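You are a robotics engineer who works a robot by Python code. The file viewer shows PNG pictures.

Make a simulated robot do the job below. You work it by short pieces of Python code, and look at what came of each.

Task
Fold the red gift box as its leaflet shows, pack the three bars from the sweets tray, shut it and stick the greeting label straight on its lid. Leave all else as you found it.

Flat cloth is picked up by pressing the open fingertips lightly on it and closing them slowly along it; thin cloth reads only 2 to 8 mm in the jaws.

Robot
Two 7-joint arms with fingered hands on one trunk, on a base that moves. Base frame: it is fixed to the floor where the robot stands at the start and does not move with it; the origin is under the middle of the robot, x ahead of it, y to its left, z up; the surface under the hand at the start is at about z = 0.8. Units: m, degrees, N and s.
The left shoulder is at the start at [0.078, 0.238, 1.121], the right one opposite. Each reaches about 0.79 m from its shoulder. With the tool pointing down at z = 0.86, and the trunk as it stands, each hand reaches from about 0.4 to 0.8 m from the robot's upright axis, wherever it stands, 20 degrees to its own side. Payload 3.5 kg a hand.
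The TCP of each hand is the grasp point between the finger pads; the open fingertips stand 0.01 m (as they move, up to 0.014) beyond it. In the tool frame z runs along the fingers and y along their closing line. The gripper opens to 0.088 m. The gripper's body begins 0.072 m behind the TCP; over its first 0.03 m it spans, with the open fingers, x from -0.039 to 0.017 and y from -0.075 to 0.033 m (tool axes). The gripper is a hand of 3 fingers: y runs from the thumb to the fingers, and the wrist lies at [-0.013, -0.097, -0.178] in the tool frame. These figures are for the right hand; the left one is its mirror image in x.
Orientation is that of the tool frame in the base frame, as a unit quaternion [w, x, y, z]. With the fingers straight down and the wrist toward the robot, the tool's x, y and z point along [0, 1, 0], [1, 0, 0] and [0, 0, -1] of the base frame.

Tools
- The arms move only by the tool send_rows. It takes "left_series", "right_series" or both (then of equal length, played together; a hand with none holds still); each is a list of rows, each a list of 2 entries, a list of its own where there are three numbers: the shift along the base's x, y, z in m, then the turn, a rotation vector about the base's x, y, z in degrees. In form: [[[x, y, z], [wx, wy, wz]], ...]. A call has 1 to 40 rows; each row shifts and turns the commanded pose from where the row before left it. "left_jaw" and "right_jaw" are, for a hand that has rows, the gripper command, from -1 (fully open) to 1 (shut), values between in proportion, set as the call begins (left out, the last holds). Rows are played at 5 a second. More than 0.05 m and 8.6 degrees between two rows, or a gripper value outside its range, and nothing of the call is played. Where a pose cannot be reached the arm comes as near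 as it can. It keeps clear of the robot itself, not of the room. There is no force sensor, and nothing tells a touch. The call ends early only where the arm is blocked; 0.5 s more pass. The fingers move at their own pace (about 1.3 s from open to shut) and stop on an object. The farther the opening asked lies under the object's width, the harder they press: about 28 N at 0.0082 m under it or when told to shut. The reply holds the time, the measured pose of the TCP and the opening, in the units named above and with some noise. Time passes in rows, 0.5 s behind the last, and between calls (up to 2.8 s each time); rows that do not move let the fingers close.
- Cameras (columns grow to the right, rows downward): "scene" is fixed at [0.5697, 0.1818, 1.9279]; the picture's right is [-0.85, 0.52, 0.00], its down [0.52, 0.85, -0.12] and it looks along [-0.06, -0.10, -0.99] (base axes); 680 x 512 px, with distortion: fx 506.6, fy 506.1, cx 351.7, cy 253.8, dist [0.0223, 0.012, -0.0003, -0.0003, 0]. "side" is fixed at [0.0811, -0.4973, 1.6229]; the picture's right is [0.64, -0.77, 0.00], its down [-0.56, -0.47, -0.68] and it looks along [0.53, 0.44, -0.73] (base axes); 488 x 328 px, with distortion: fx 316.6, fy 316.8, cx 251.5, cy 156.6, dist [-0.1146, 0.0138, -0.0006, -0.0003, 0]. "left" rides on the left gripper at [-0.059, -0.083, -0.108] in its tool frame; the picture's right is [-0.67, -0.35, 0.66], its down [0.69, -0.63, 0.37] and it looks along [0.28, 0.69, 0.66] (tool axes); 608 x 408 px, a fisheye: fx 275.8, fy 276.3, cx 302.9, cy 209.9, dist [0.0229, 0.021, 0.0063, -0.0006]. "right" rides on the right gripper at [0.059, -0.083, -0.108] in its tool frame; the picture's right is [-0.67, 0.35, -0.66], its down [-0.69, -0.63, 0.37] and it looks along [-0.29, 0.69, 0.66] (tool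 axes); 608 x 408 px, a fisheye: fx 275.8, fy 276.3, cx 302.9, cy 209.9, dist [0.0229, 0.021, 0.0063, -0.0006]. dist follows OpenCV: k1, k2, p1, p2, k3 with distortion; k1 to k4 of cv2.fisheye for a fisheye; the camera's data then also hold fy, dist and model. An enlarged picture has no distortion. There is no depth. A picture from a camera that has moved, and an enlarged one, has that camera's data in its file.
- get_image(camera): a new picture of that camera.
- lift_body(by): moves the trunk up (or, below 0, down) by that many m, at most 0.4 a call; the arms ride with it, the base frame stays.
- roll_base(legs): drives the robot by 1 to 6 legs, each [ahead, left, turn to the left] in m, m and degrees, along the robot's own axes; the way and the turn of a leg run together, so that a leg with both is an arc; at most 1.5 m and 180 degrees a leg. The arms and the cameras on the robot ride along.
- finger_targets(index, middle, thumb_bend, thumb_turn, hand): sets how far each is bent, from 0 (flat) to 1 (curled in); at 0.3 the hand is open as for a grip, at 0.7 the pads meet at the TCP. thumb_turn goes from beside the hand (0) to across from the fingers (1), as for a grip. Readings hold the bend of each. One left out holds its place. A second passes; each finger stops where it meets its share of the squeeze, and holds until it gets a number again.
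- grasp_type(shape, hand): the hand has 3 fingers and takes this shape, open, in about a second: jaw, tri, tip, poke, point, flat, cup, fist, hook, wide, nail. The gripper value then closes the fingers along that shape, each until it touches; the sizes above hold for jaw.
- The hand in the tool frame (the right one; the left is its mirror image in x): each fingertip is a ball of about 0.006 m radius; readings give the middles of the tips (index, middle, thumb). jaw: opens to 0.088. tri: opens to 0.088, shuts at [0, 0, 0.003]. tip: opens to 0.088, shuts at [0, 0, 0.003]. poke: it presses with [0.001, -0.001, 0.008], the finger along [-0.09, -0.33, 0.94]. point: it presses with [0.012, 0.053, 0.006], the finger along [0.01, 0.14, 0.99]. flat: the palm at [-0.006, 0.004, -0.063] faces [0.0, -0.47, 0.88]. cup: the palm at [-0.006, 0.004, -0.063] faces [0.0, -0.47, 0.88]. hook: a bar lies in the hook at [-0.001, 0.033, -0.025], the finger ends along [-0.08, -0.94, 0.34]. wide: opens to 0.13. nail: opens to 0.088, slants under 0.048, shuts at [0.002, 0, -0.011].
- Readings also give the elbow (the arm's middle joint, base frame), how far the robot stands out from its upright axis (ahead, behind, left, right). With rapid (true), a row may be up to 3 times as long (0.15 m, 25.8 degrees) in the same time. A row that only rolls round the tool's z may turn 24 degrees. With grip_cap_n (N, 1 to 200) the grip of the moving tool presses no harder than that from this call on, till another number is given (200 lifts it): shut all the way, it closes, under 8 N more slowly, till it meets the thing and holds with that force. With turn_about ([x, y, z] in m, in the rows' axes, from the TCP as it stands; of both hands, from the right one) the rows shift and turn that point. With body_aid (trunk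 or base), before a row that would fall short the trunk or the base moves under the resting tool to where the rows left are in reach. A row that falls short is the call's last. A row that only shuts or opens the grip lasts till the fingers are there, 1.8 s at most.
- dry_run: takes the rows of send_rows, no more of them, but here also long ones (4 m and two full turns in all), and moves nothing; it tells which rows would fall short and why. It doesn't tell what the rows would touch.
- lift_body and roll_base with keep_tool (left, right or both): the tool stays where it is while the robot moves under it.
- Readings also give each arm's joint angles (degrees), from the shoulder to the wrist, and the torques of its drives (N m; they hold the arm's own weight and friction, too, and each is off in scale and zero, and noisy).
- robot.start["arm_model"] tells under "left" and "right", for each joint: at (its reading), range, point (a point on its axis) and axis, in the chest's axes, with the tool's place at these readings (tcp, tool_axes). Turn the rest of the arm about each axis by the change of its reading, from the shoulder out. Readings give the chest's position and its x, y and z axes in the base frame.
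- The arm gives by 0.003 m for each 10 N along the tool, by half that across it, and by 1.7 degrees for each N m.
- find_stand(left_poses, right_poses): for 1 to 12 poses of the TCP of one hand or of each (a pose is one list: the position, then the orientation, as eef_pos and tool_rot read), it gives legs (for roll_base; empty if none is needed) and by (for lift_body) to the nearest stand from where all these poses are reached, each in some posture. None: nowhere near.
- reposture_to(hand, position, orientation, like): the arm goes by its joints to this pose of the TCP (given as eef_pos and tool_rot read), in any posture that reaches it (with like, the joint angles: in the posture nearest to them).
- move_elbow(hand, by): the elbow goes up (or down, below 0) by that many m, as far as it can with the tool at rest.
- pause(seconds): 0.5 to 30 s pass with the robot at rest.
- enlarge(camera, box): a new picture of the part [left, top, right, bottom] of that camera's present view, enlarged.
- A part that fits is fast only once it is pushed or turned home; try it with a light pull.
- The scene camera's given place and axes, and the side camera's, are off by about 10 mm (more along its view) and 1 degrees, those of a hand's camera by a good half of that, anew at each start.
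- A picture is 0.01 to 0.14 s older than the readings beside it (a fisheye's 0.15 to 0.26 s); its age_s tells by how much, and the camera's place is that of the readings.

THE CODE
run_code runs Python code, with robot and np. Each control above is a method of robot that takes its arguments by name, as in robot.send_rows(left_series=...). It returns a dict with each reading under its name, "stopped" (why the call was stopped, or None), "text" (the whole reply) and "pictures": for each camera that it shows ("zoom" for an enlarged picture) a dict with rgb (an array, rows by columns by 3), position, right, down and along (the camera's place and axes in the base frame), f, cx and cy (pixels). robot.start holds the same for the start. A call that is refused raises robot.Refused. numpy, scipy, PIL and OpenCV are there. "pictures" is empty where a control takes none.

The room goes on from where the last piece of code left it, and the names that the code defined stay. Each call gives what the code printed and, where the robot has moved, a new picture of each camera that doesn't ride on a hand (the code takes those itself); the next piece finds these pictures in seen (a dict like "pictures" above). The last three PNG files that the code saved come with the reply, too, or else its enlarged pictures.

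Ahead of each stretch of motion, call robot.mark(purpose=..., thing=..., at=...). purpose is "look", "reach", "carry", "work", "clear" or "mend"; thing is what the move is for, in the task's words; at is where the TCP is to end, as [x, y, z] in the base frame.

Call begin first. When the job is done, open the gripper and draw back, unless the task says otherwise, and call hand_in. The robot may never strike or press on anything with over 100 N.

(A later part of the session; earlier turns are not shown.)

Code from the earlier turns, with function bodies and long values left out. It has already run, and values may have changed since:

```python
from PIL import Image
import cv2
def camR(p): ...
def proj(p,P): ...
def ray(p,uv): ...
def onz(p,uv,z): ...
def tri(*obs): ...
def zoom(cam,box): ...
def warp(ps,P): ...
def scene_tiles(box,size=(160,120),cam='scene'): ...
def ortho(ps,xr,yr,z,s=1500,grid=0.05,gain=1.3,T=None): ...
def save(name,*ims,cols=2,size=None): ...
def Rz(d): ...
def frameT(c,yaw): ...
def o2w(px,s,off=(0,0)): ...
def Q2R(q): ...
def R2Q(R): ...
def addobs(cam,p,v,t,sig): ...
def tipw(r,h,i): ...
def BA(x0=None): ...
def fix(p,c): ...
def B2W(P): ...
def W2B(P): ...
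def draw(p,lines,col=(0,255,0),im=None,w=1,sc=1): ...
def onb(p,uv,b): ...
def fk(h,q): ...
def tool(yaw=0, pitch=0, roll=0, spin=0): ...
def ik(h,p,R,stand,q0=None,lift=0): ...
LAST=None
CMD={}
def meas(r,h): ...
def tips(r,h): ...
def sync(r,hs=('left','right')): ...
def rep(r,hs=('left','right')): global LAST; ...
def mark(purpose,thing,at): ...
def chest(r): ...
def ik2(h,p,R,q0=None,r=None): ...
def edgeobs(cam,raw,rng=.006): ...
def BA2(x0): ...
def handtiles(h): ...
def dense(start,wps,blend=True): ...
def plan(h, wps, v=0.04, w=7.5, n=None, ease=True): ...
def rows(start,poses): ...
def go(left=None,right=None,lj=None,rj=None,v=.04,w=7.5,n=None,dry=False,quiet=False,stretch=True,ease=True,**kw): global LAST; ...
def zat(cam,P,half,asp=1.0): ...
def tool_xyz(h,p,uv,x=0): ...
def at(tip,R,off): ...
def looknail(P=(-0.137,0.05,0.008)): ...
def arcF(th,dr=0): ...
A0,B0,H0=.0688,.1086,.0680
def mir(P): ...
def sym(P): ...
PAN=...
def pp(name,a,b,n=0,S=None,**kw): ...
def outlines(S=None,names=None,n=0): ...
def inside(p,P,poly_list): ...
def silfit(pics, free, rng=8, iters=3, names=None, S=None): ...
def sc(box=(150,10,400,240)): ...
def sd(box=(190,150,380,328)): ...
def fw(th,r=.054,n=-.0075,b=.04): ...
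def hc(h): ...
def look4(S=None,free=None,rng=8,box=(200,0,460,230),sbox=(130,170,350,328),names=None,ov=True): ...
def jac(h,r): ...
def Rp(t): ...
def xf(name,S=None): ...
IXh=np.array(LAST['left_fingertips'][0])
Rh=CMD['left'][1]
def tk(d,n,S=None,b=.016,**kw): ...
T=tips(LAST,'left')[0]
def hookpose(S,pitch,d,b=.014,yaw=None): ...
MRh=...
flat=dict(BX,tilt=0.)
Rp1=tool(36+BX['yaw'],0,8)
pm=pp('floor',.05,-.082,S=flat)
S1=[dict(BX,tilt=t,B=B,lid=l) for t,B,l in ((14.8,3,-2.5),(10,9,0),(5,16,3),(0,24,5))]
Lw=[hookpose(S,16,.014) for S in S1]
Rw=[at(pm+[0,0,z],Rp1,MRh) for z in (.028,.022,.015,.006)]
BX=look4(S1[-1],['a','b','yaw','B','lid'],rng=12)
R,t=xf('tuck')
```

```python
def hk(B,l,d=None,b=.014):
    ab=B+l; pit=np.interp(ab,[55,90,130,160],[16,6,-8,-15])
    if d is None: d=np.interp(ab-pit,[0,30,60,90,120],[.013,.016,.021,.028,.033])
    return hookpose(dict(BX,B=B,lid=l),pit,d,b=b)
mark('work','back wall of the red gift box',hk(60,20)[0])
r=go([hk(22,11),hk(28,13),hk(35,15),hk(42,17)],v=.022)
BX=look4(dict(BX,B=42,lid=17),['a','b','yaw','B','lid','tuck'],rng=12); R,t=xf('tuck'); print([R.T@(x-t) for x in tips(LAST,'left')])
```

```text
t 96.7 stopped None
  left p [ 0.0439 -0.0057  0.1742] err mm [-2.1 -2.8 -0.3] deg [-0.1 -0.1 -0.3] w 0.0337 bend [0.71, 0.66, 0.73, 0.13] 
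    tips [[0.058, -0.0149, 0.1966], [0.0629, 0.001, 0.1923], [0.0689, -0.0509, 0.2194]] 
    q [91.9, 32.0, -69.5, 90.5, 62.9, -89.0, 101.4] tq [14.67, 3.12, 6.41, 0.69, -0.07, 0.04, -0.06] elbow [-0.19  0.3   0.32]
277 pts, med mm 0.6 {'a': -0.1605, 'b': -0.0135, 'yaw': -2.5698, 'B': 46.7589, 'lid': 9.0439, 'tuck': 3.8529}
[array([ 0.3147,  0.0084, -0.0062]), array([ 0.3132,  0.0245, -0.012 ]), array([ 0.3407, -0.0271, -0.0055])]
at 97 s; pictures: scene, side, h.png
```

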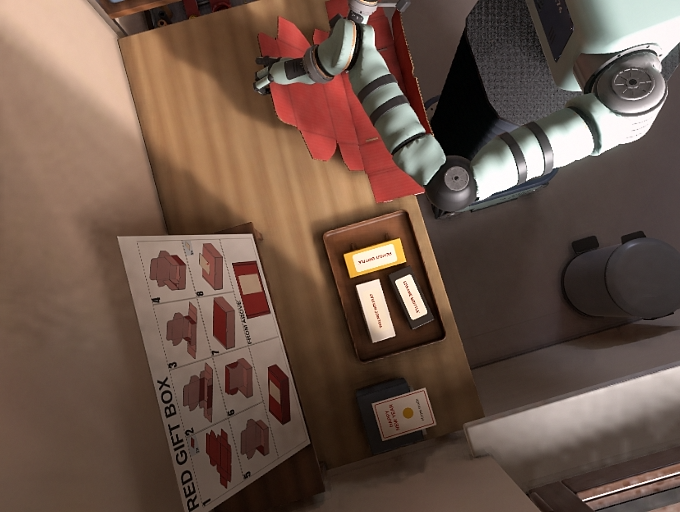

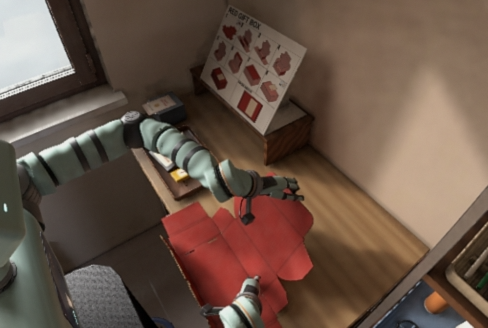

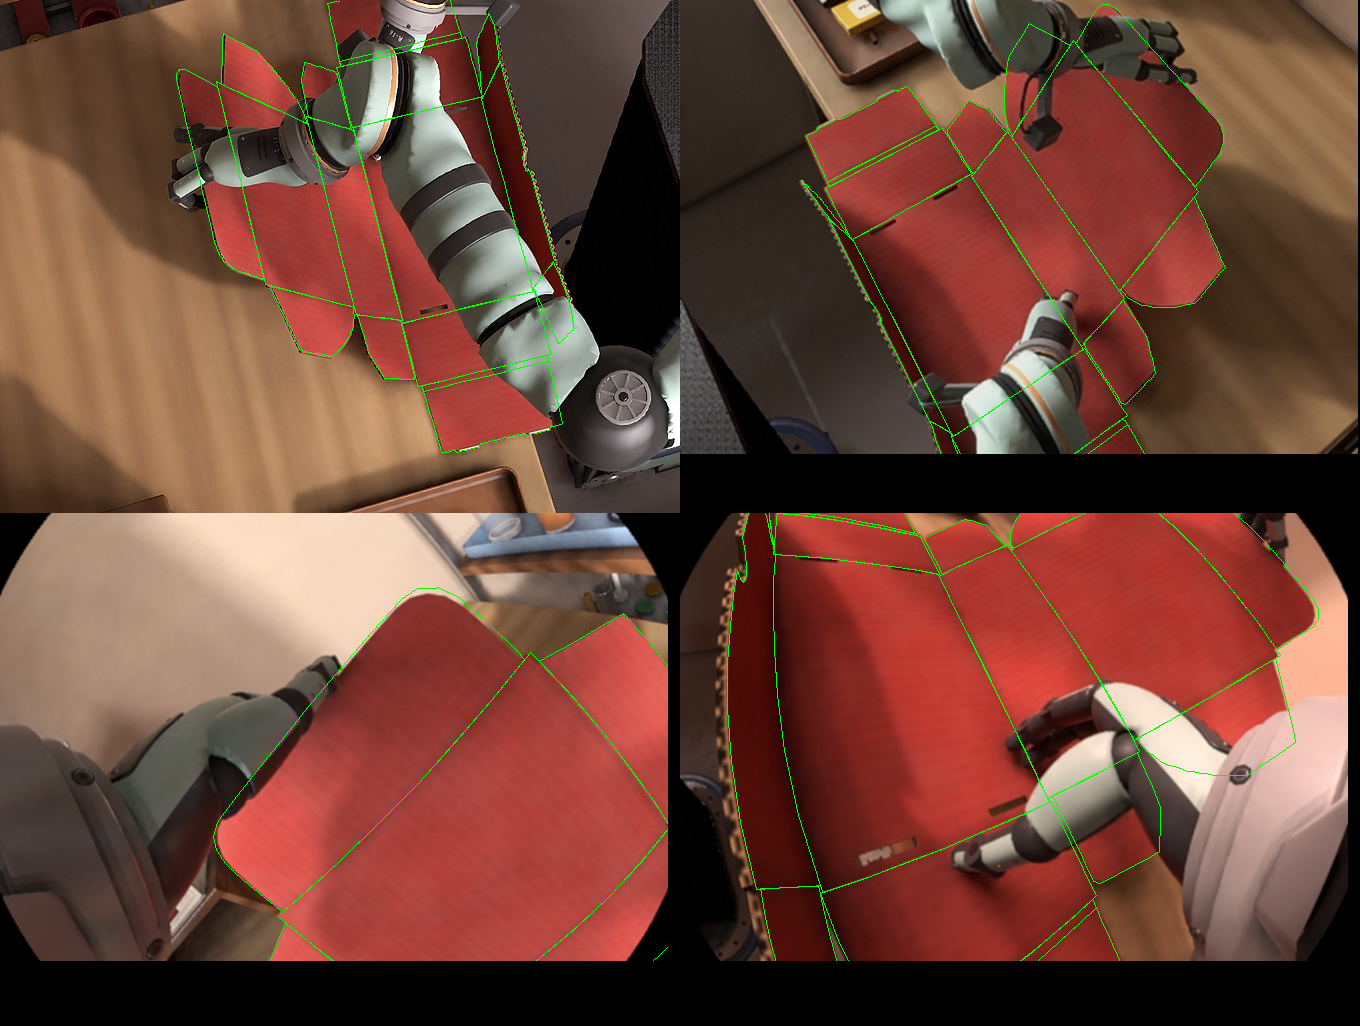

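```python
def hk(B,l=9,d=None,b=-.03):
    ab=B+l+4; pit=np.interp(ab,[55,90,130,160],[16,6,-8,-15])
    if d is None: d=np.interp(ab-pit,[0,30,45,60,90,120],[.012,.014,.015,.019,.026,.032])
    return hookpose(dict(BX,B=B,lid=l,tuck=4),pit,d,b=b)
pR=CMD['right'][0].copy()
mark('work','back wall of the red gift box',pR+[-.008,-.05,0])
r=go([hk(45,b=-.015)],[(pR+[-.008,-.045,0],None)],v=.012)
BX=look4(BX,['a','b','yaw','B','lid'],rng=10); R,t=xf('tuck'); print([R.T@(x-t) for x in tips(LAST,'left')]); R,t=xf('floor'); print([R.T@(x-t) for x in tips(LAST,'right')])
```

```text
t 98.6 stopped None
  left p [ 0.0482 -0.0325  0.1718] err mm [-2.6 -1.5 -1.2] deg [-0.   0.  -0.1] w 0.0334 bend [0.71, 0.66, 0.78, 0.13] 
    tips [[0.0631, -0.0401, 0.1945], [0.067, -0.0254, 0.19], [0.0725, -0.0769, 0.2163]] 
    q [94.0, 26.6, -70.7, 84.5, 62.7, -89.1, 102.5] tq [15.31, 3.88, 6.72, 0.38, -0.49, -0.12, 0.07] elbow [-0.18  0.27  0.32]
  right p [-0.1484 -0.1527  0.014 ] err mm [-0.9  0.8  4. ] deg [-0.3 -0.2 -0. ] w 0.0647 bend [0.41, 0.41, 0.4, 0.99] 
    tips [[-0.1203, -0.1288, 0.0105], [-0.1117, -0.1392, 0.0093], [-0.1808, -0.1737, 0.0104]] 
    q [27.4, 57.8, -30.8, 126.8, 70.3, -73.6, 47.6] tq [2.12, 5.93, 3.18, 1.57, -0.34, -1.04, -0.08] elbow [-0.39 -0.46  0.16]
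157 pts, med mm 0.89 {'a': -0.1682, 'b': -0.0134, 'yaw': -0.6708, 'B': 49.8837, 'lid': 1.7613}
[array([ 0.3206, -0.024 , -0.0091]), array([ 0.3191, -0.0092, -0.0148]), array([ 0.3443, -0.0606, -0.0049])]
[array([ 0.0492, -0.1149,  0.009 ]), array([ 0.058 , -0.1251,  0.0078]), array([-0.0107, -0.1604,  0.0089])]
at 99 s; pictures: scene, side, h.png
```

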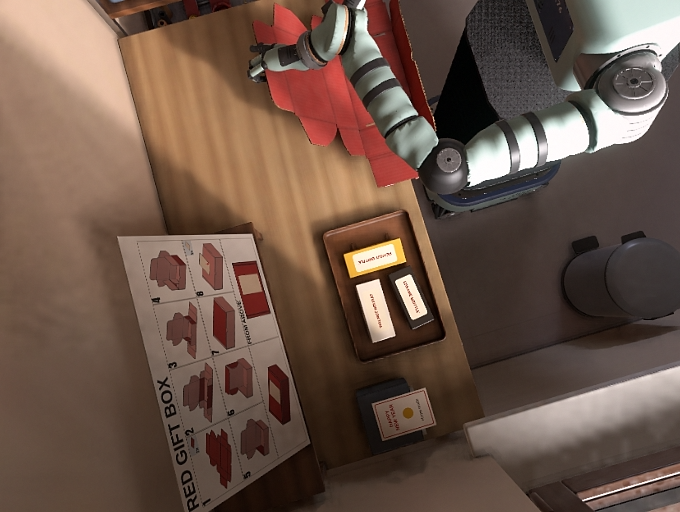

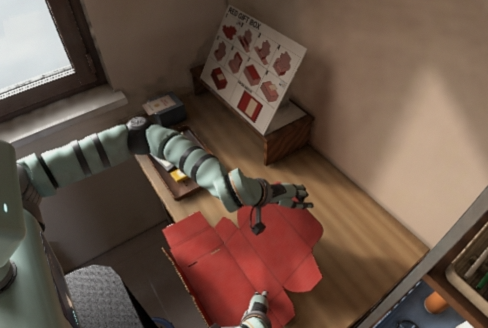

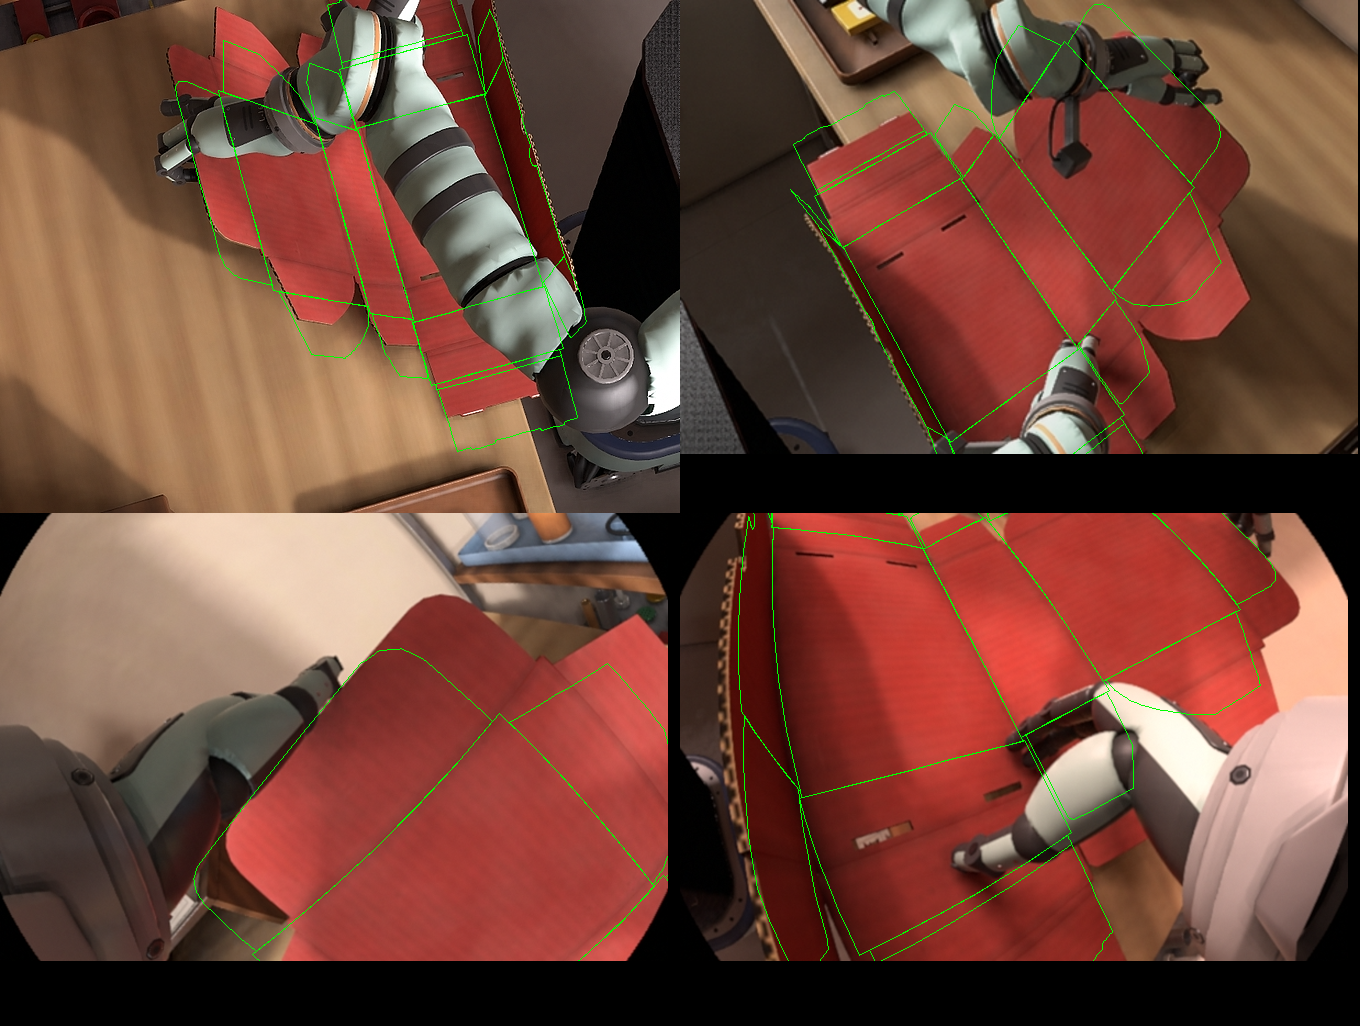

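```python
BX=look4(dict(BX,a=-.168,b=-.056,yaw=-2.5,B=45,lid=9),['a','b','yaw','B','lid'],rng=12); R,t=xf('tuck'); x=R.T@(tips(LAST,'left')[0]-t); print(x)
bh=x[1]; mv=np.array([-.112-BX['a'],-.012-BX['b'],0]); a0,b0=BX['a'],BX['b']; Lw=[]; Rw=[]
for f,B,l in ((.33,40,8),(.66,33,6),(1,25,4)):
    Lw.append(hookpose(dict(BX,a=a0+mv[0]*f,b=b0+mv[1]*f,B=B,lid=l,tuck=2),16,.013,b=bh)); Rw.append((CMD['right'][0]+mv*f,None))
mark('carry','red gift box',Rw[-1][0])
if go(Lw,Rw,dry=True,v=.022):
    r=go(Lw,Rw,v=.022,n=9)
    BX=look4(dict(BX,a=-.112,b=-.012,B=26,lid=4,tuck=2),['a','b','yaw','B','lid'],rng=12); R,t=xf('tuck'); print([R.T@(x-t) for x in tips(LAST,'left')]); R,t=xf('floor'); print([R.T@(x-t) for x in tips(LAST,'right')])
```

```text
276 pts, med mm 0.87 {'a': -0.1691, 'b': -0.0487, 'yaw': -1.2746, 'B': 46.1326, 'lid': 6.6047}
[ 0.3211  0.0137 -0.0085]
8 rows: every row is in reach
t 100.9 stopped None
  left p [ 0.1665 -0.0001  0.0918] err mm [-0.8 -2.6 -0.7] deg [ 0.3  0.2 -0.1] w 0.0332 bend [0.71, 0.66, 0.78, 0.13] 
    tips [[0.1811, -0.008, 0.1137], [0.1849, 0.0073, 0.1103], [0.1912, -0.0442, 0.1364]] 
    q [90.6, 14.0, -72.7, 42.4, 52.5, -55.6, 75.7] tq [16.19, 4.72, 4.17, 0.75, -0.34, 0.09, 0.09] elbow [-0.2   0.21  0.28]
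  right p [-0.0911 -0.1172  0.0129] err mm [-0.7 -0.4  2.9] deg [-0.3 -0.1 -0.4] w 0.0667 bend [0.41, 0.38, 0.4, 0.99] 
    tips [[-0.0629, -0.0935, 0.0094], [-0.0524, -0.1023, 0.0084], [-0.125, -0.1379, 0.0104]] 
    q [38.6, 49.2, -35.7, 114.8, 70.9, -76.6, 47.3] tq [4.77, 2.93, 3.16, 2.58, -0.05, -0.08, -0.12] elbow [-0.34 -0.41  0.15]
300 pts, med mm 0.76 {'a': -0.1248, 'b': -0.0228, 'yaw': 4.9134, 'B': 25.0903, 'lid': 2.3611}
[array([ 0.3308, -0.0115, -0.0091]), array([ 0.3336,  0.0034, -0.0146]), array([ 0.3481, -0.0484,  0.0073])]
[array([ 0.0556, -0.0758,  0.0079]), array([ 0.0653, -0.0854,  0.0069]), array([-0.0101, -0.1147,  0.0089])]
at 101 s; pictures: scene, side, h.png
```

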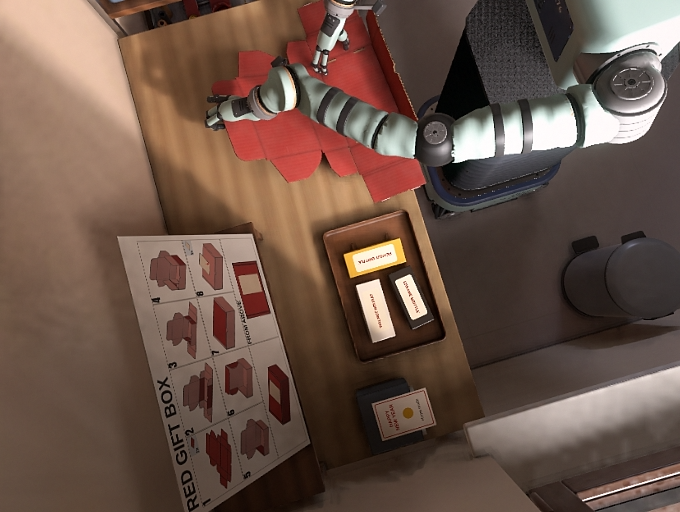

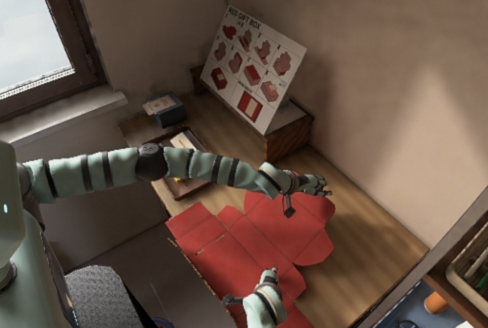

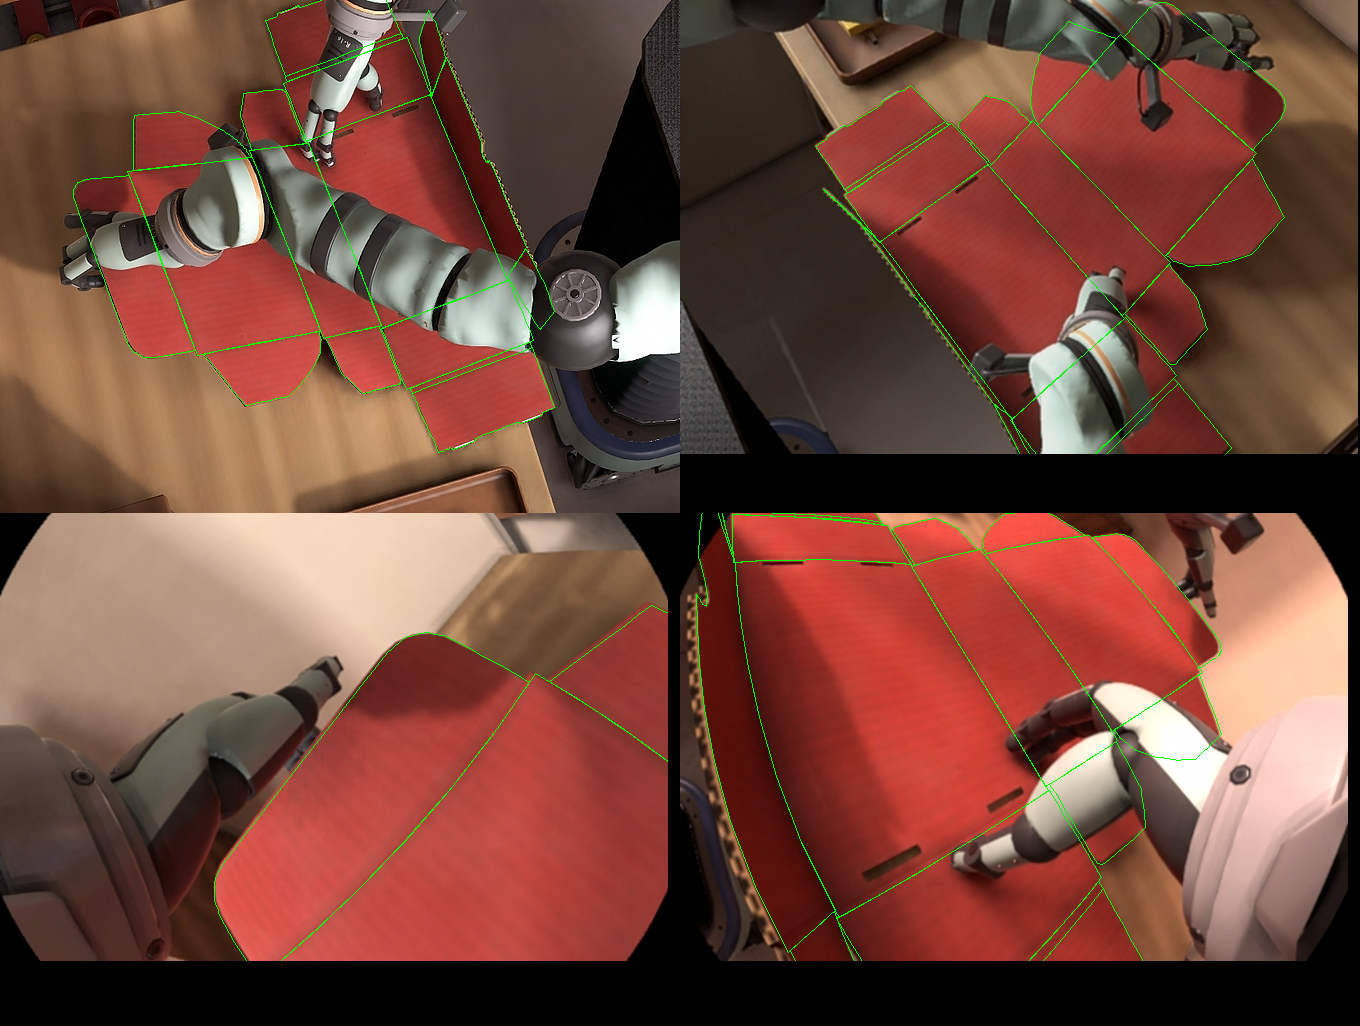

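```python
Rp2=tool(32+BX['yaw'],.7,11); MRh=np.array([-0.0091,0.037,0.0028])
pm=pp('floor',.044,-.198); pm[2]=0
Rw=[(CMD['right'][0]+[-.004,-.005,.014],None,.012),at(pm+[0,0,.02],Rp2,MRh),at(pm+[0,0,.0035],Rp2,MRh)+(.008,)]
mark('work','red gift box',Rw[-1][0])
r=go(right=Rw)
BX=look4(BX,['a','b','yaw','B','lid'],rng=10); R,t=xf('tuck'); print([R.T@(x-t) for x in tips(LAST,'left')]); R,t=xf('floor'); print([R.T@(x-t) for x in tips(LAST,'right')])
```

```text
t 102.8 stopped None
  right p [-0.0981 -0.2316  0.0123] err mm [0.7 0.2 4.8] deg [-0.5 -0.5 -0.6] w 0.0644 bend [0.41, 0.42, 0.4, 0.99] 
    tips [[-0.0716, -0.2058, 0.0096], [-0.0625, -0.2162, 0.0089], [-0.1304, -0.2546, 0.0092]] 
    q [26.4, 63.3, -23.4, 109.7, 91.8, -64.4, 17.6] tq [1.19, 5.47, 2.0, 1.79, -0.32, -0.77, -0.19] elbow [-0.4  -0.47  0.18]
285 pts, med mm 0.71 {'a': -0.1258, 'b': -0.0225, 'yaw': 4.6845, 'B': 25.8608, 'lid': 1.6332}
[array([ 0.3315, -0.0103, -0.01  ]), array([ 0.3342,  0.0046, -0.0155]), array([ 0.3489, -0.0472,  0.0063])]
[array([ 0.039 , -0.1871,  0.0081]), array([ 0.0473, -0.1983,  0.0074]), array([-0.0235, -0.2309,  0.0077])]
at 103 s; pictures: scene, side, h.png
```

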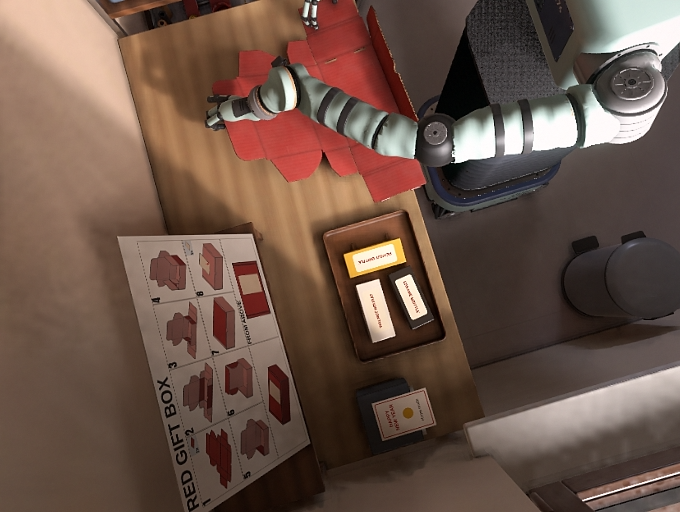

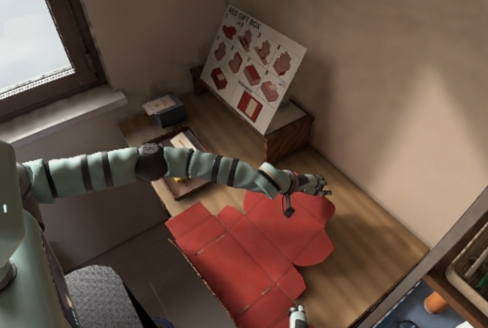

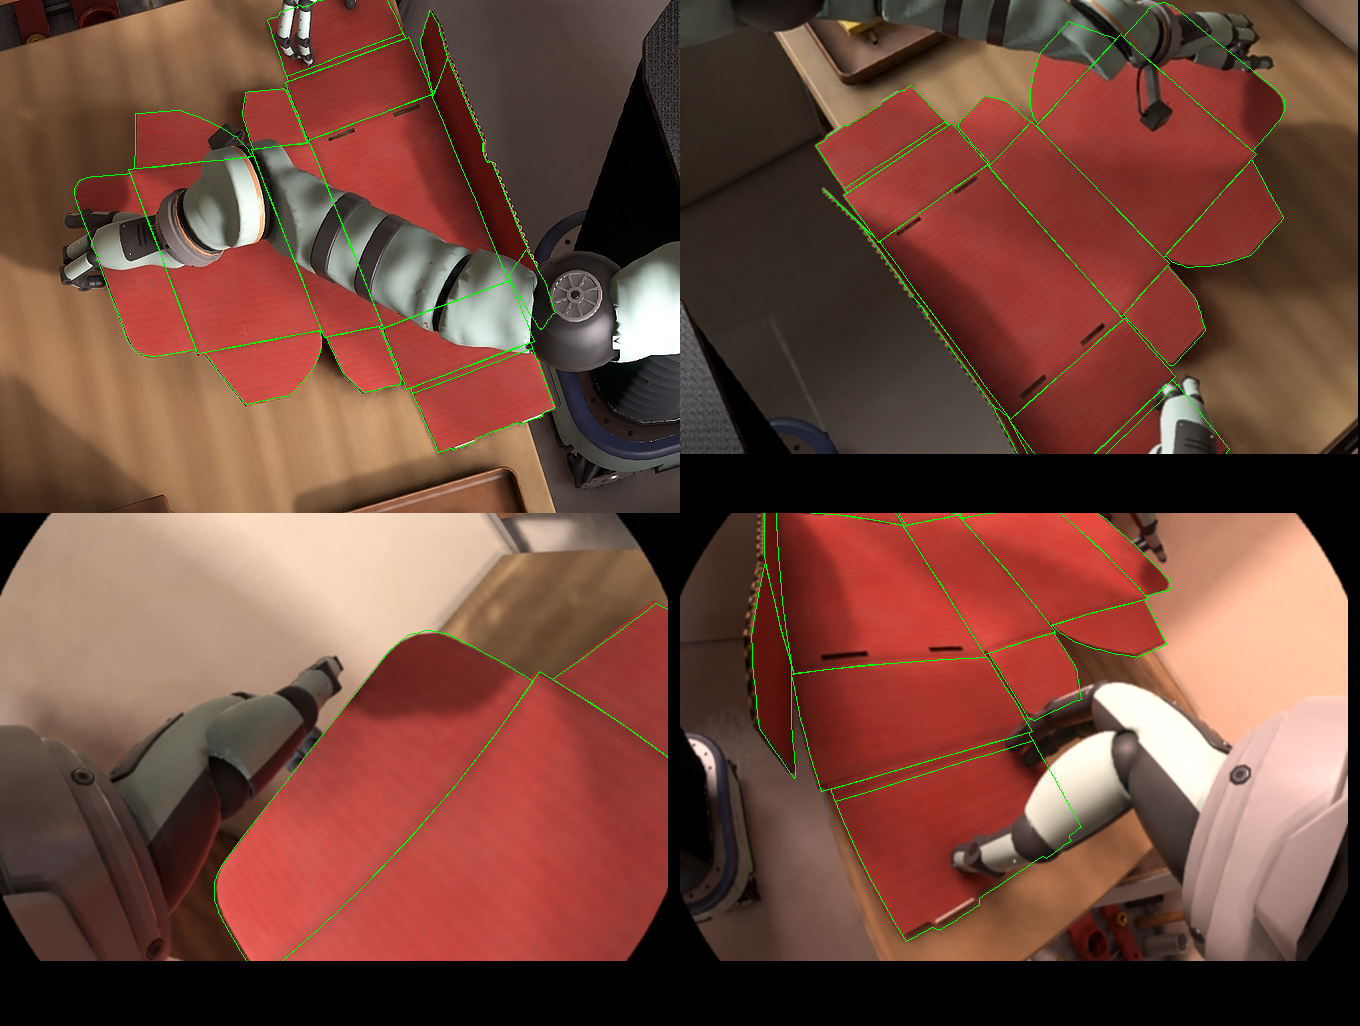

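```python
CMD['left']=(CMD['left'][0]+[-.0015,-.002,-.0007],CMD['left'][1])
def hk(B,l=9,d=None,b=-.03,tu=3):
    ab=B+l+tu; pit=np.interp(ab,[55,90,130,160],[16,6,-8,-15])
    if d is None: d=np.interp(ab-pit,[0,30,45,60,90,120],[.012,.013,.014,.018,.025,.030])
    return hookpose(dict(BX,B=B,lid=l,tuck=tu),pit,d,b=b,yaw=BX['yaw']-3)
Lw=[hk(25.5,2,b=-.025,tu=1)+(.012,),hk(33,5,tu=2)]+[hk(B) for B in range(42,100,9)]
mark('work','back wall of the red gift box',Lw[-1][0])
if go(Lw,dry=True,v=.028):
    r=go(Lw,v=.028); rep(r,['right'])
    BX=look4(dict(BX,B=96,lid=9,tuck=3),['a','b','yaw','B','lid'],rng=12,box=(240,0,500,230)); R,t=xf('tuck'); print([R.T@(x-t) for x in tips(LAST,'left')]); R,t=xf('floor'); print([R.T@(x-t) for x in tips(LAST,'right')])
```

```text
15 rows: every row is in reach
t 106.7 stopped None
  left p [-0.1221 -0.0433  0.2179] err mm [-0.7  1.9  0.5] deg [ 0.4  0.2 -0.2] w 0.0335 bend [0.71, 0.66, 0.77, 0.14] 
    tips [[-0.1019, -0.0485, 0.2351], [-0.1002, -0.0336, 0.2307], [-0.0809, -0.0838, 0.2526]] 
    q [106.5, 27.5, -69.7, 106.2, 106.6, -123.5, 142.1] tq [11.83, 3.55, 6.13, -0.79, -0.22, -0.15, -0.03] elbow [-0.19  0.25  0.38]
t 106.7 stopped None
  right p [-0.0982 -0.2325  0.013 ] err mm [ 0.5 -0.8  5.5] deg [-0.1 -0.8 -0.5] w 0.064 bend [0.41, 0.42, 0.41, 0.99] 
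    tips [[-0.0718, -0.2067, 0.0106], [-0.0633, -0.217, 0.0098], [-0.1284, -0.2539, 0.0094]] 
    q [26.4, 63.3, -23.2, 109.6, 92.1, -64.2, 17.1] tq [1.4, 6.41, 2.48, 1.06, -0.85, -0.75, -0.13] elbow [-0.4  -0.47  0.18]
385 pts, med mm 1.04 {'a': -0.1254, 'b': -0.0234, 'yaw': 4.737, 'B': 96.4799, 'lid': 8.9544}
[array([ 0.3071, -0.027 , -0.0076]), array([ 0.302 , -0.0123, -0.009 ]), array([ 0.318 , -0.0639, -0.0303])]
[array([ 0.0382, -0.1872,  0.0091]), array([ 0.0459, -0.1981,  0.0083]), array([-0.022 , -0.2295,  0.0079])]
at 107 s; pictures: scene, side, h.png
```

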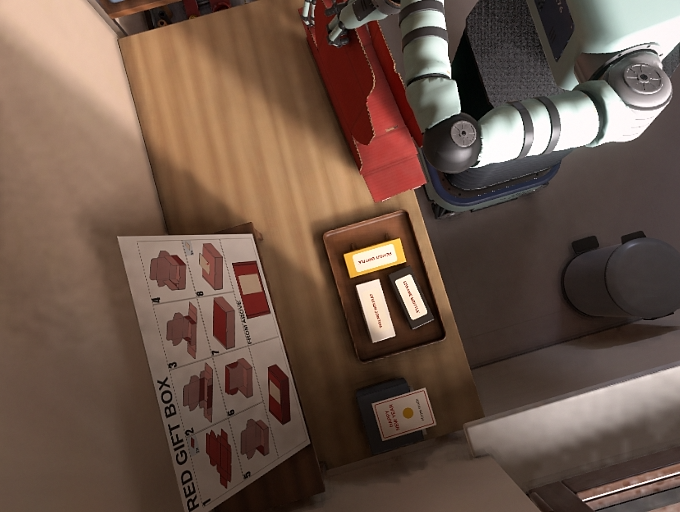

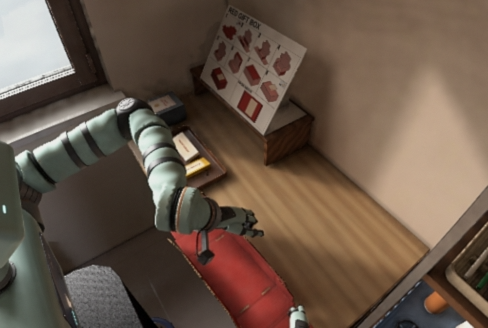

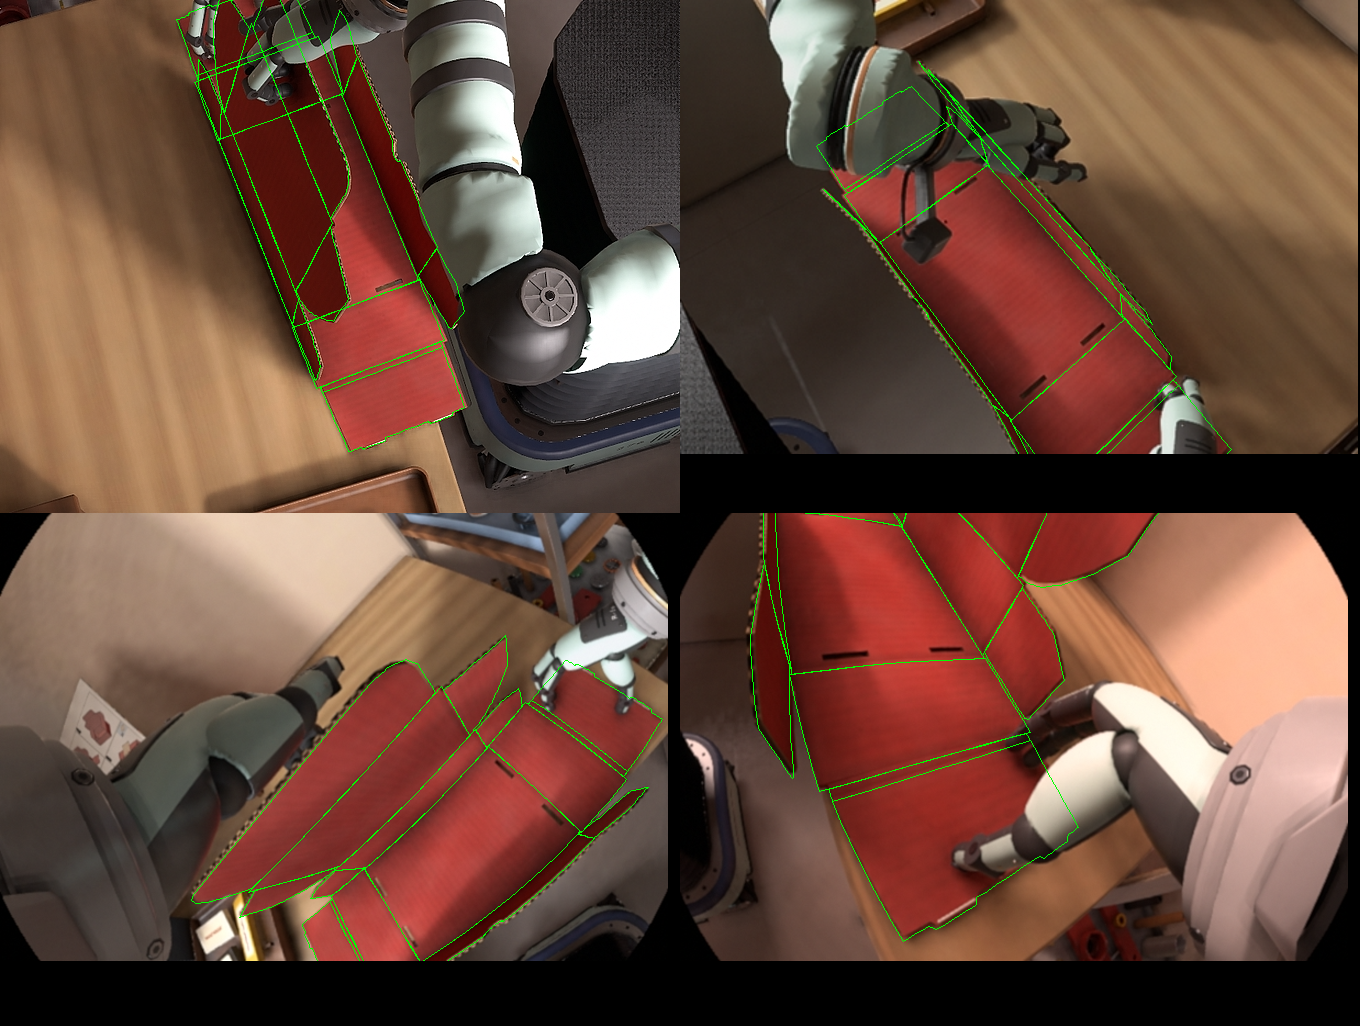

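```python
def cap(a,b,r0,r1=None,n=5):
    r1=r0 if r1 is None else r1; return [(np.array(a)*(1-t)+np.array(b)*t,r0*(1-t)+r1*t) for t in np.linspace(0,1,n)]
def body(h,ft=None):
    m=np.array([-1,1,1]) if h=='left' else np.ones(3); ft=np.array(LAST[h+'_fingertips'] if ft is None else ft)*m
    P={'cam':[(np.array([.062,-.091,-.116]),.02)]+cap((.055,-.09,-.12),(.01,-.075,-.135),.01),'wrist':cap((-.013,-.062,-.13),(-.013,-.10,-.18),.038,.052,3),'palm':cap((-.015,-.04,-.11),(-.002,.010,-.074),.024,.021)}
    if ft[2][0]>.02: P['thumb']=cap((.012,-.025,-.10),ft[2],.015,.006,7)
    else:
        kn=np.array([0,min(ft[2][1]-.002,-.03) if ft[2][2]>-.005 else ft[2][1]-.019,-.022]); P['thumb']=cap((.003,-.028,-.088),(0,-.04+.25*(kn[1]+.04),-.05),.017,.011,4)+cap((0,-.04+.25*(kn[1]+.04),-.05),kn,.009,.008,4)+cap(kn,ft[2],.007,.006,4)
    for i,x in ((0,.012),(1,-.012)):
        kn=np.array([x,min(.052,.03+.45*max(ft[i][1],.0)+(.012 if ft[i][2]<-.005 else 0)),-.028]); P['f%d'%i]=cap((x,.022,-.058),kn,.008,.008,4)+cap(kn,ft[i],.007,.006,5)
    return {k:(np.array([c*m for c,r in v]),np.array([r for c,r in v])) for k,v in P.items()}
def pdist(name,X,S):
    R,t=xf(name,S); Q=(X-t)@R; poly=(np.array(PAN[name][3])*1e4).astype(np.float32)
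    d=np.array([max(0,-cv2.pointPolygonTest(poly,(float(q[0]*1e4),float(q[1]*1e4)),True))/1e4 for q in Q]); return np.hypot(d,Q[:,2])-.0015
def clear(h,pose,S=None,ft=None,thr=.008,skip=()):
    S=S or BX; out=[]
    for k,(c,r) in body(h,ft).items():
        X=c@pose[1].T+pose[0]
        for nm in PAN:
            if nm in skip: continue
            d=(pdist(nm,X,S)-r).min()
            if d<thr: out.append(f'{k}-{nm}:{d*1000:.0f}')
        d=(np.where(X[:,0]>-.178,X[:,2],np.hypot(X[:,0]+.178,np.maximum(X[:,2],0)))-r).min()
        if d<thr and k in('cam','wrist','palm'): out.append(f'{k}-table:{d*1000:.0f}')
    return ' '.join(out)
def hh(pl,pr,fl=None,fr=None):
    A=body('left',fl);B=body('right',fr); best=(9,'')
    for k,(c,r) in A.items():
        for j,(e,s) in B.items():
            d=(np.linalg.norm((c@pl[1].T+pl[0])[:,None]-(e@pr[1].T+pr[0])[None],axis=2)-r[:,None]-s[None]).min()
            if d<best[0]: best=(round(d,3),k+'-'+j)
    return best
def hk2(B,l,r,pit,yw,n,b=-.03):
    S=dict(BX,B=B,lid=l,tuck=min(l,3)); nm='tuck' if r>.203 else('lid' if r>.068 else 'B')
    return at(pp(nm,A0+r,b,-n,S=S),tool(BX['yaw']+yw,pit),IXh),S
seq=[(105,9,.236,-6,-5,.008),(114,9,.232,-14,-10,.009),(122,9,.225,-21,-15,.010),(127,7,.18,-22,-20,.011),(131,4,.13,-22,-22,.011),(135,1,.085,-20,-24,.011),(141,0,.078,-18,-24,.011),(146,0,.078,-16,-24,.011)]
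Lw=[]
for s in seq:
    w,S=hk2(*s); Lw.append(w); print(s[0],w[0],clear('left',w,S),'|',clear('right',CMD['right'],S,skip=('iR','sR')),hh(w,CMD['right']))
go(Lw,dry=True,v=.025)
```

```text
105 [-0.1572 -0.0482  0.2092] f0-tuck:-0 f1-tuck:0 | f0-eBR:7 f0-oR:2 (np.float64(0.189), 'thumb-cam')
114 [-0.1889 -0.0486  0.1945] f0-tuck:1 f1-tuck:1 | f0-eBR:2 f0-oR:2 (np.float64(0.165), 'thumb-cam')
122 [-0.2109 -0.0481  0.1758] f0-tuck:3 f1-tuck:2 | f0-eBR:0 f0-oR:2 (np.float64(0.146), 'thumb-cam')
127 [-0.1882 -0.0442  0.1365] f0-lid:4 f1-lid:4 | f0-eBR:1 f0-oR:2 (np.float64(0.141), 'thumb-cam')
131 [-0.1577 -0.0409  0.0969] f0-lid:4 f1-lid:4 | f0-eBR:2 f0-oR:2 (np.float64(0.124), 'thumb-f0')
135 [-0.1291 -0.0379  0.0609] f0-lid:4 f1-lid:5 | f0-eBR:3 f0-oR:2 (np.float64(0.104), 'thumb-f0')
141 [-0.1298 -0.0381  0.0498] f0-lid:4 f1-B:5 f1-lid:4 | f0-eBR:4 f0-oR:2 (np.float64(0.101), 'thumb-f0')
146 [-0.1343 -0.0386  0.044 ] f0-lid:4 f1-B:4 f1-lid:4 | f0-eBR:5 f0-oR:2 (np.float64(0.102), 'thumb-f0')
12 rows: every row is in reach
at 107 s; pictures: scene, side
```

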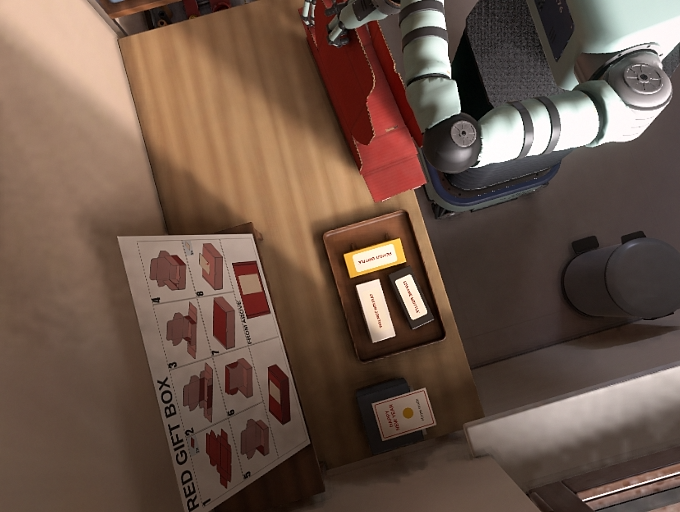

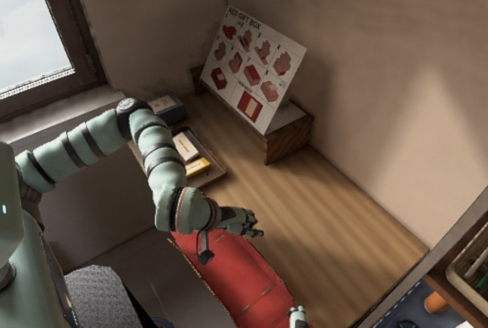

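```python
Tm=CMD['right'][0]+CMD['right'][1]@MRh
Rp3=tool(32+BX['yaw'],1.8,20); Rw=[at(Tm+[0,0,-.0005],Rp3,MRh)]
bs=[-.03,-.03,-.03,-.04,-.05,-.055,-.055,-.055]
Lw=[hk2(*s,b=b)[0] for s,b in zip(seq,bs)][:7]; Lw[-1]=Lw[-1]+(.007,)
print(clear('right',Rw[0],dict(BX,B=122,lid=9),skip=('iR','sR')))
mark('work','back wall of the red gift box',Lw[-1][0])
r=go(Lw,Rw,v=.025,stretch=False)
BX=look4(dict(BX,B=141,lid=0,tuck=0),['a','b','yaw','B','lid'],rng=12,box=(240,0,500,230))
```

```text
f0-eBR:5 f0-oR:3
t 109.7 stopped None
  left p [-0.1276 -0.0635  0.0518] err mm [ 0.2 -0.4  2. ] deg [ 0.   0.3 -0.3] w 0.033 bend [0.72, 0.67, 0.77, 0.14] 
    tips [[-0.1068, -0.0776, 0.0633], [-0.101, -0.0631, 0.0571], [-0.0952, -0.1187, 0.0729]] 
    q [78.6, 17.1, -64.7, 91.9, 87.3, -108.7, 100.0] tq [10.77, 1.44, 4.54, 1.85, 0.21, 0.17, 0.02] elbow [-0.21  0.24  0.22]
  right p [-0.0983 -0.2329  0.0156] err mm [ 0.2 -0.8  7.9] deg [-0.1 -1.1 -0.5] w 0.063 bend [0.41, 0.41, 0.42, 0.99] 
    tips [[-0.0719, -0.207, 0.0148], [-0.0644, -0.2168, 0.0106], [-0.1289, -0.2535, 0.0113]] 
    q [25.5, 61.2, -20.7, 103.4, 103.9, -64.9, 10.3] tq [1.07, 4.86, 0.83, 1.0, -1.05, -1.05, -0.15] elbow [-0.4  -0.47  0.17]
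349 pts, med mm 0.86 {'a': -0.1258, 'b': -0.0234, 'yaw': 4.8423, 'B': 136.2043, 'lid': 4.2976}
at 110 s; pictures: scene, side, h.png
```

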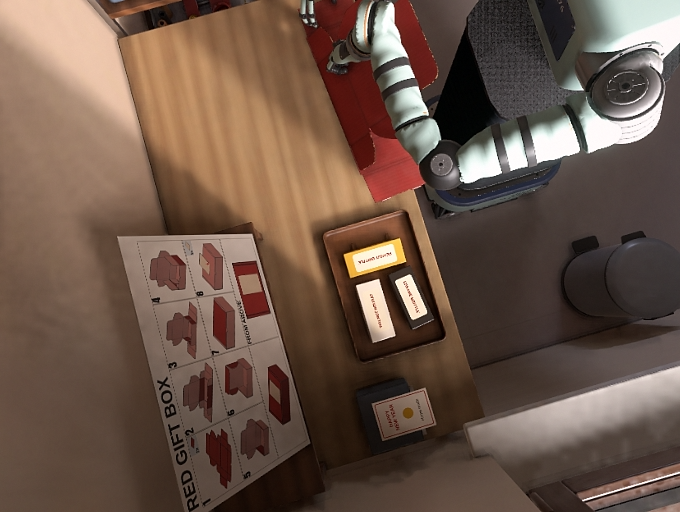

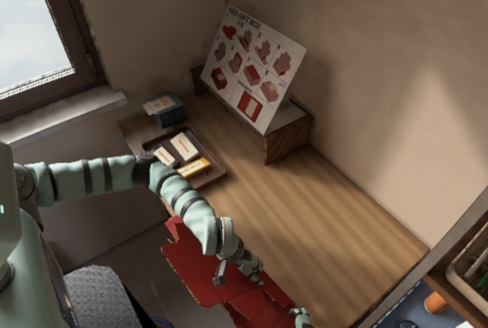

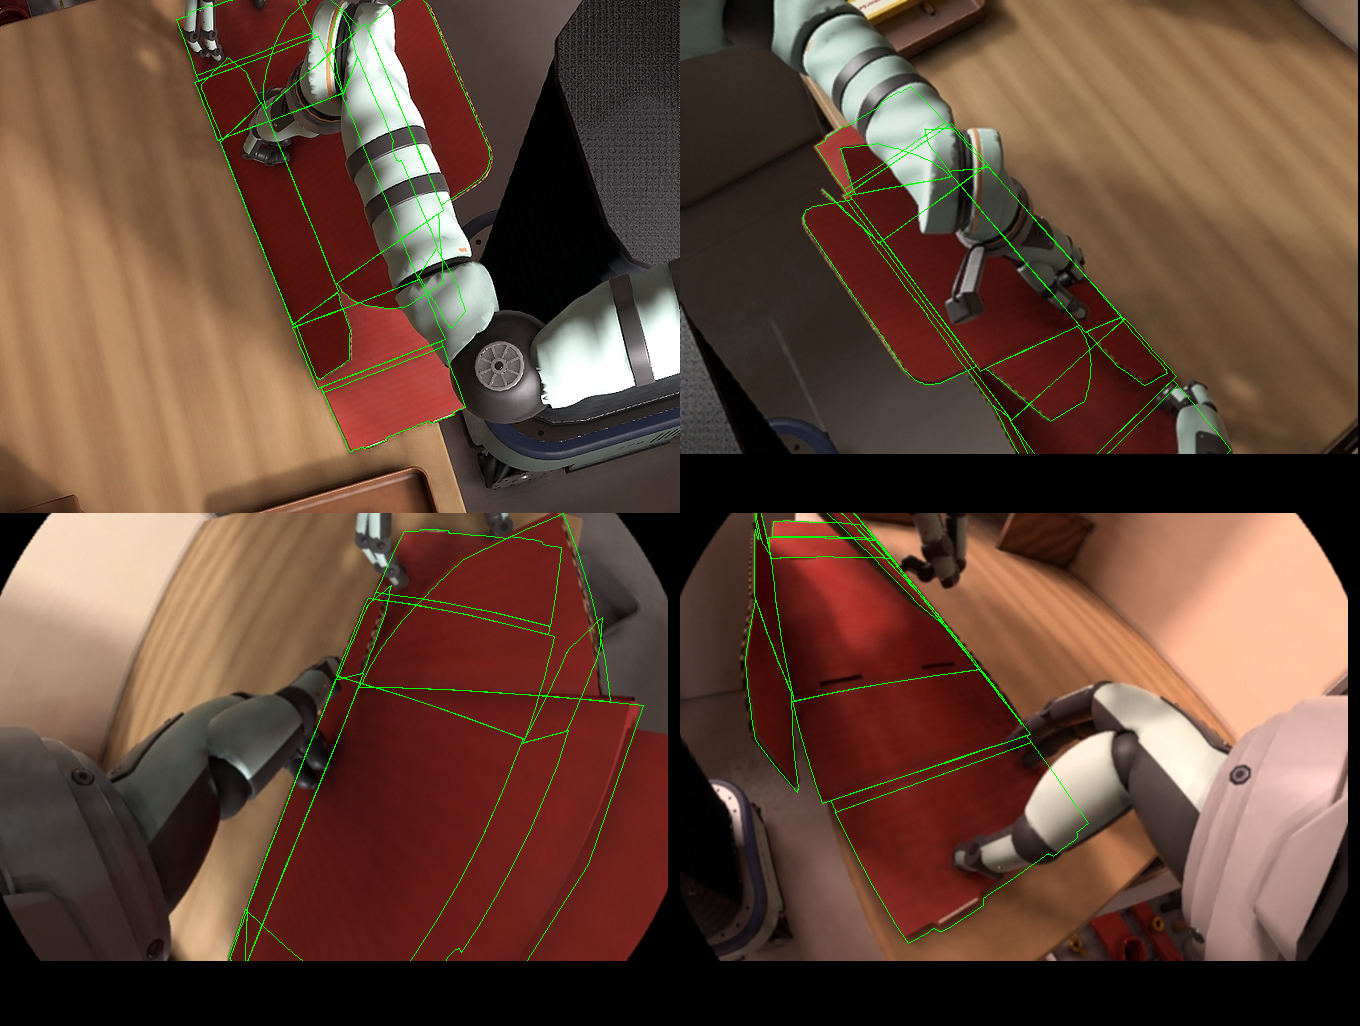

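```python
w1=hk2(152,0,.075,-15,-24,.011,b=-.055)[0]
mark('work','back wall of the red gift box',w1[0])
r=go([w1],v=.004)
BX=look4(dict(BX,B=145,lid=4,eBL=-10,eBR=-10),['B','lid'],rng=10,box=(240,0,500,230)); Image.open('h.png').save('h1.png')
back=[hk2(135,4,.085,-20,-24,.011,b=-.055)[0],hk2(129,5,.14,-22,-22,.011,b=-.05)[0],hk2(124,6,.19,-22,-19,.011,b=-.04)[0],hk2(118,8,.228,-20,-14,.010)[0],hk2(109,8,.235,-11,-8,.009)[0],hk2(100,7,.24,-3,-4,.008)[0],hk(90,6),hk(80,5,tu=1),hk(72,4,tu=1)]
mark('clear','back wall of the red gift box',back[-1][0])
r=go(back,v=.03)
BX=look4(dict(BX,B=79,lid=4,tuck=1,eBL=-5,eBR=-5),['a','b','yaw','B','lid','F'],rng=16,box=(220,0,480,230)); R,t=xf('tuck'); print([R.T@(x-t) for x in tips(LAST,'left')])
```

```text
t 111.2 stopped None
  left p [-0.133  -0.0631  0.0412] err mm [1.9 0.7 5.4] deg [-0.4 -0.5 -0.5] w 0.0322 bend [0.72, 0.68, 0.77, 0.14] 
    tips [[-0.113, -0.077, 0.0543], [-0.1062, -0.0634, 0.0496], [-0.1022, -0.1179, 0.0656]] 
    q [76.6, 17.5, -66.3, 95.6, 81.2, -107.1, 102.1] tq [4.89, 0.22, -0.03, 1.34, 1.71, 0.43, -0.12] elbow [-0.21  0.25  0.22]
318 pts, med mm 0.75 {'B': 142.0752, 'lid': 9.7237}
t 114.6 stopped None
  left p [-0.0036 -0.0351  0.2171] err mm [-0.8  1.1  0.6] deg [ 0.4  0.1 -0.2] w 0.0299 bend [0.74, 0.71, 0.79, 0.13] 
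    tips [[0.0093, -0.0407, 0.239], [0.0127, -0.0259, 0.2348], [0.0321, -0.0745, 0.2593]] 
    q [98.1, 25.0, -65.1, 89.6, 80.8, -113.4, 118.7] tq [13.65, 4.6, 6.07, 0.23, -0.37, -0.09, 0.01] elbow [-0.19  0.25  0.34]
247 pts, med mm 1.3 {'a': -0.1286, 'b': -0.0229, 'yaw': 5.1575, 'B': 76.2881, 'lid': -0.8332, 'F': 80.5661}
[array([ 0.3154, -0.0301, -0.0068]), array([ 0.3124, -0.0157, -0.0124]), array([ 0.3397, -0.0659, -0.0213])]
at 115 s; pictures: scene, side, h1.png, h.png
```

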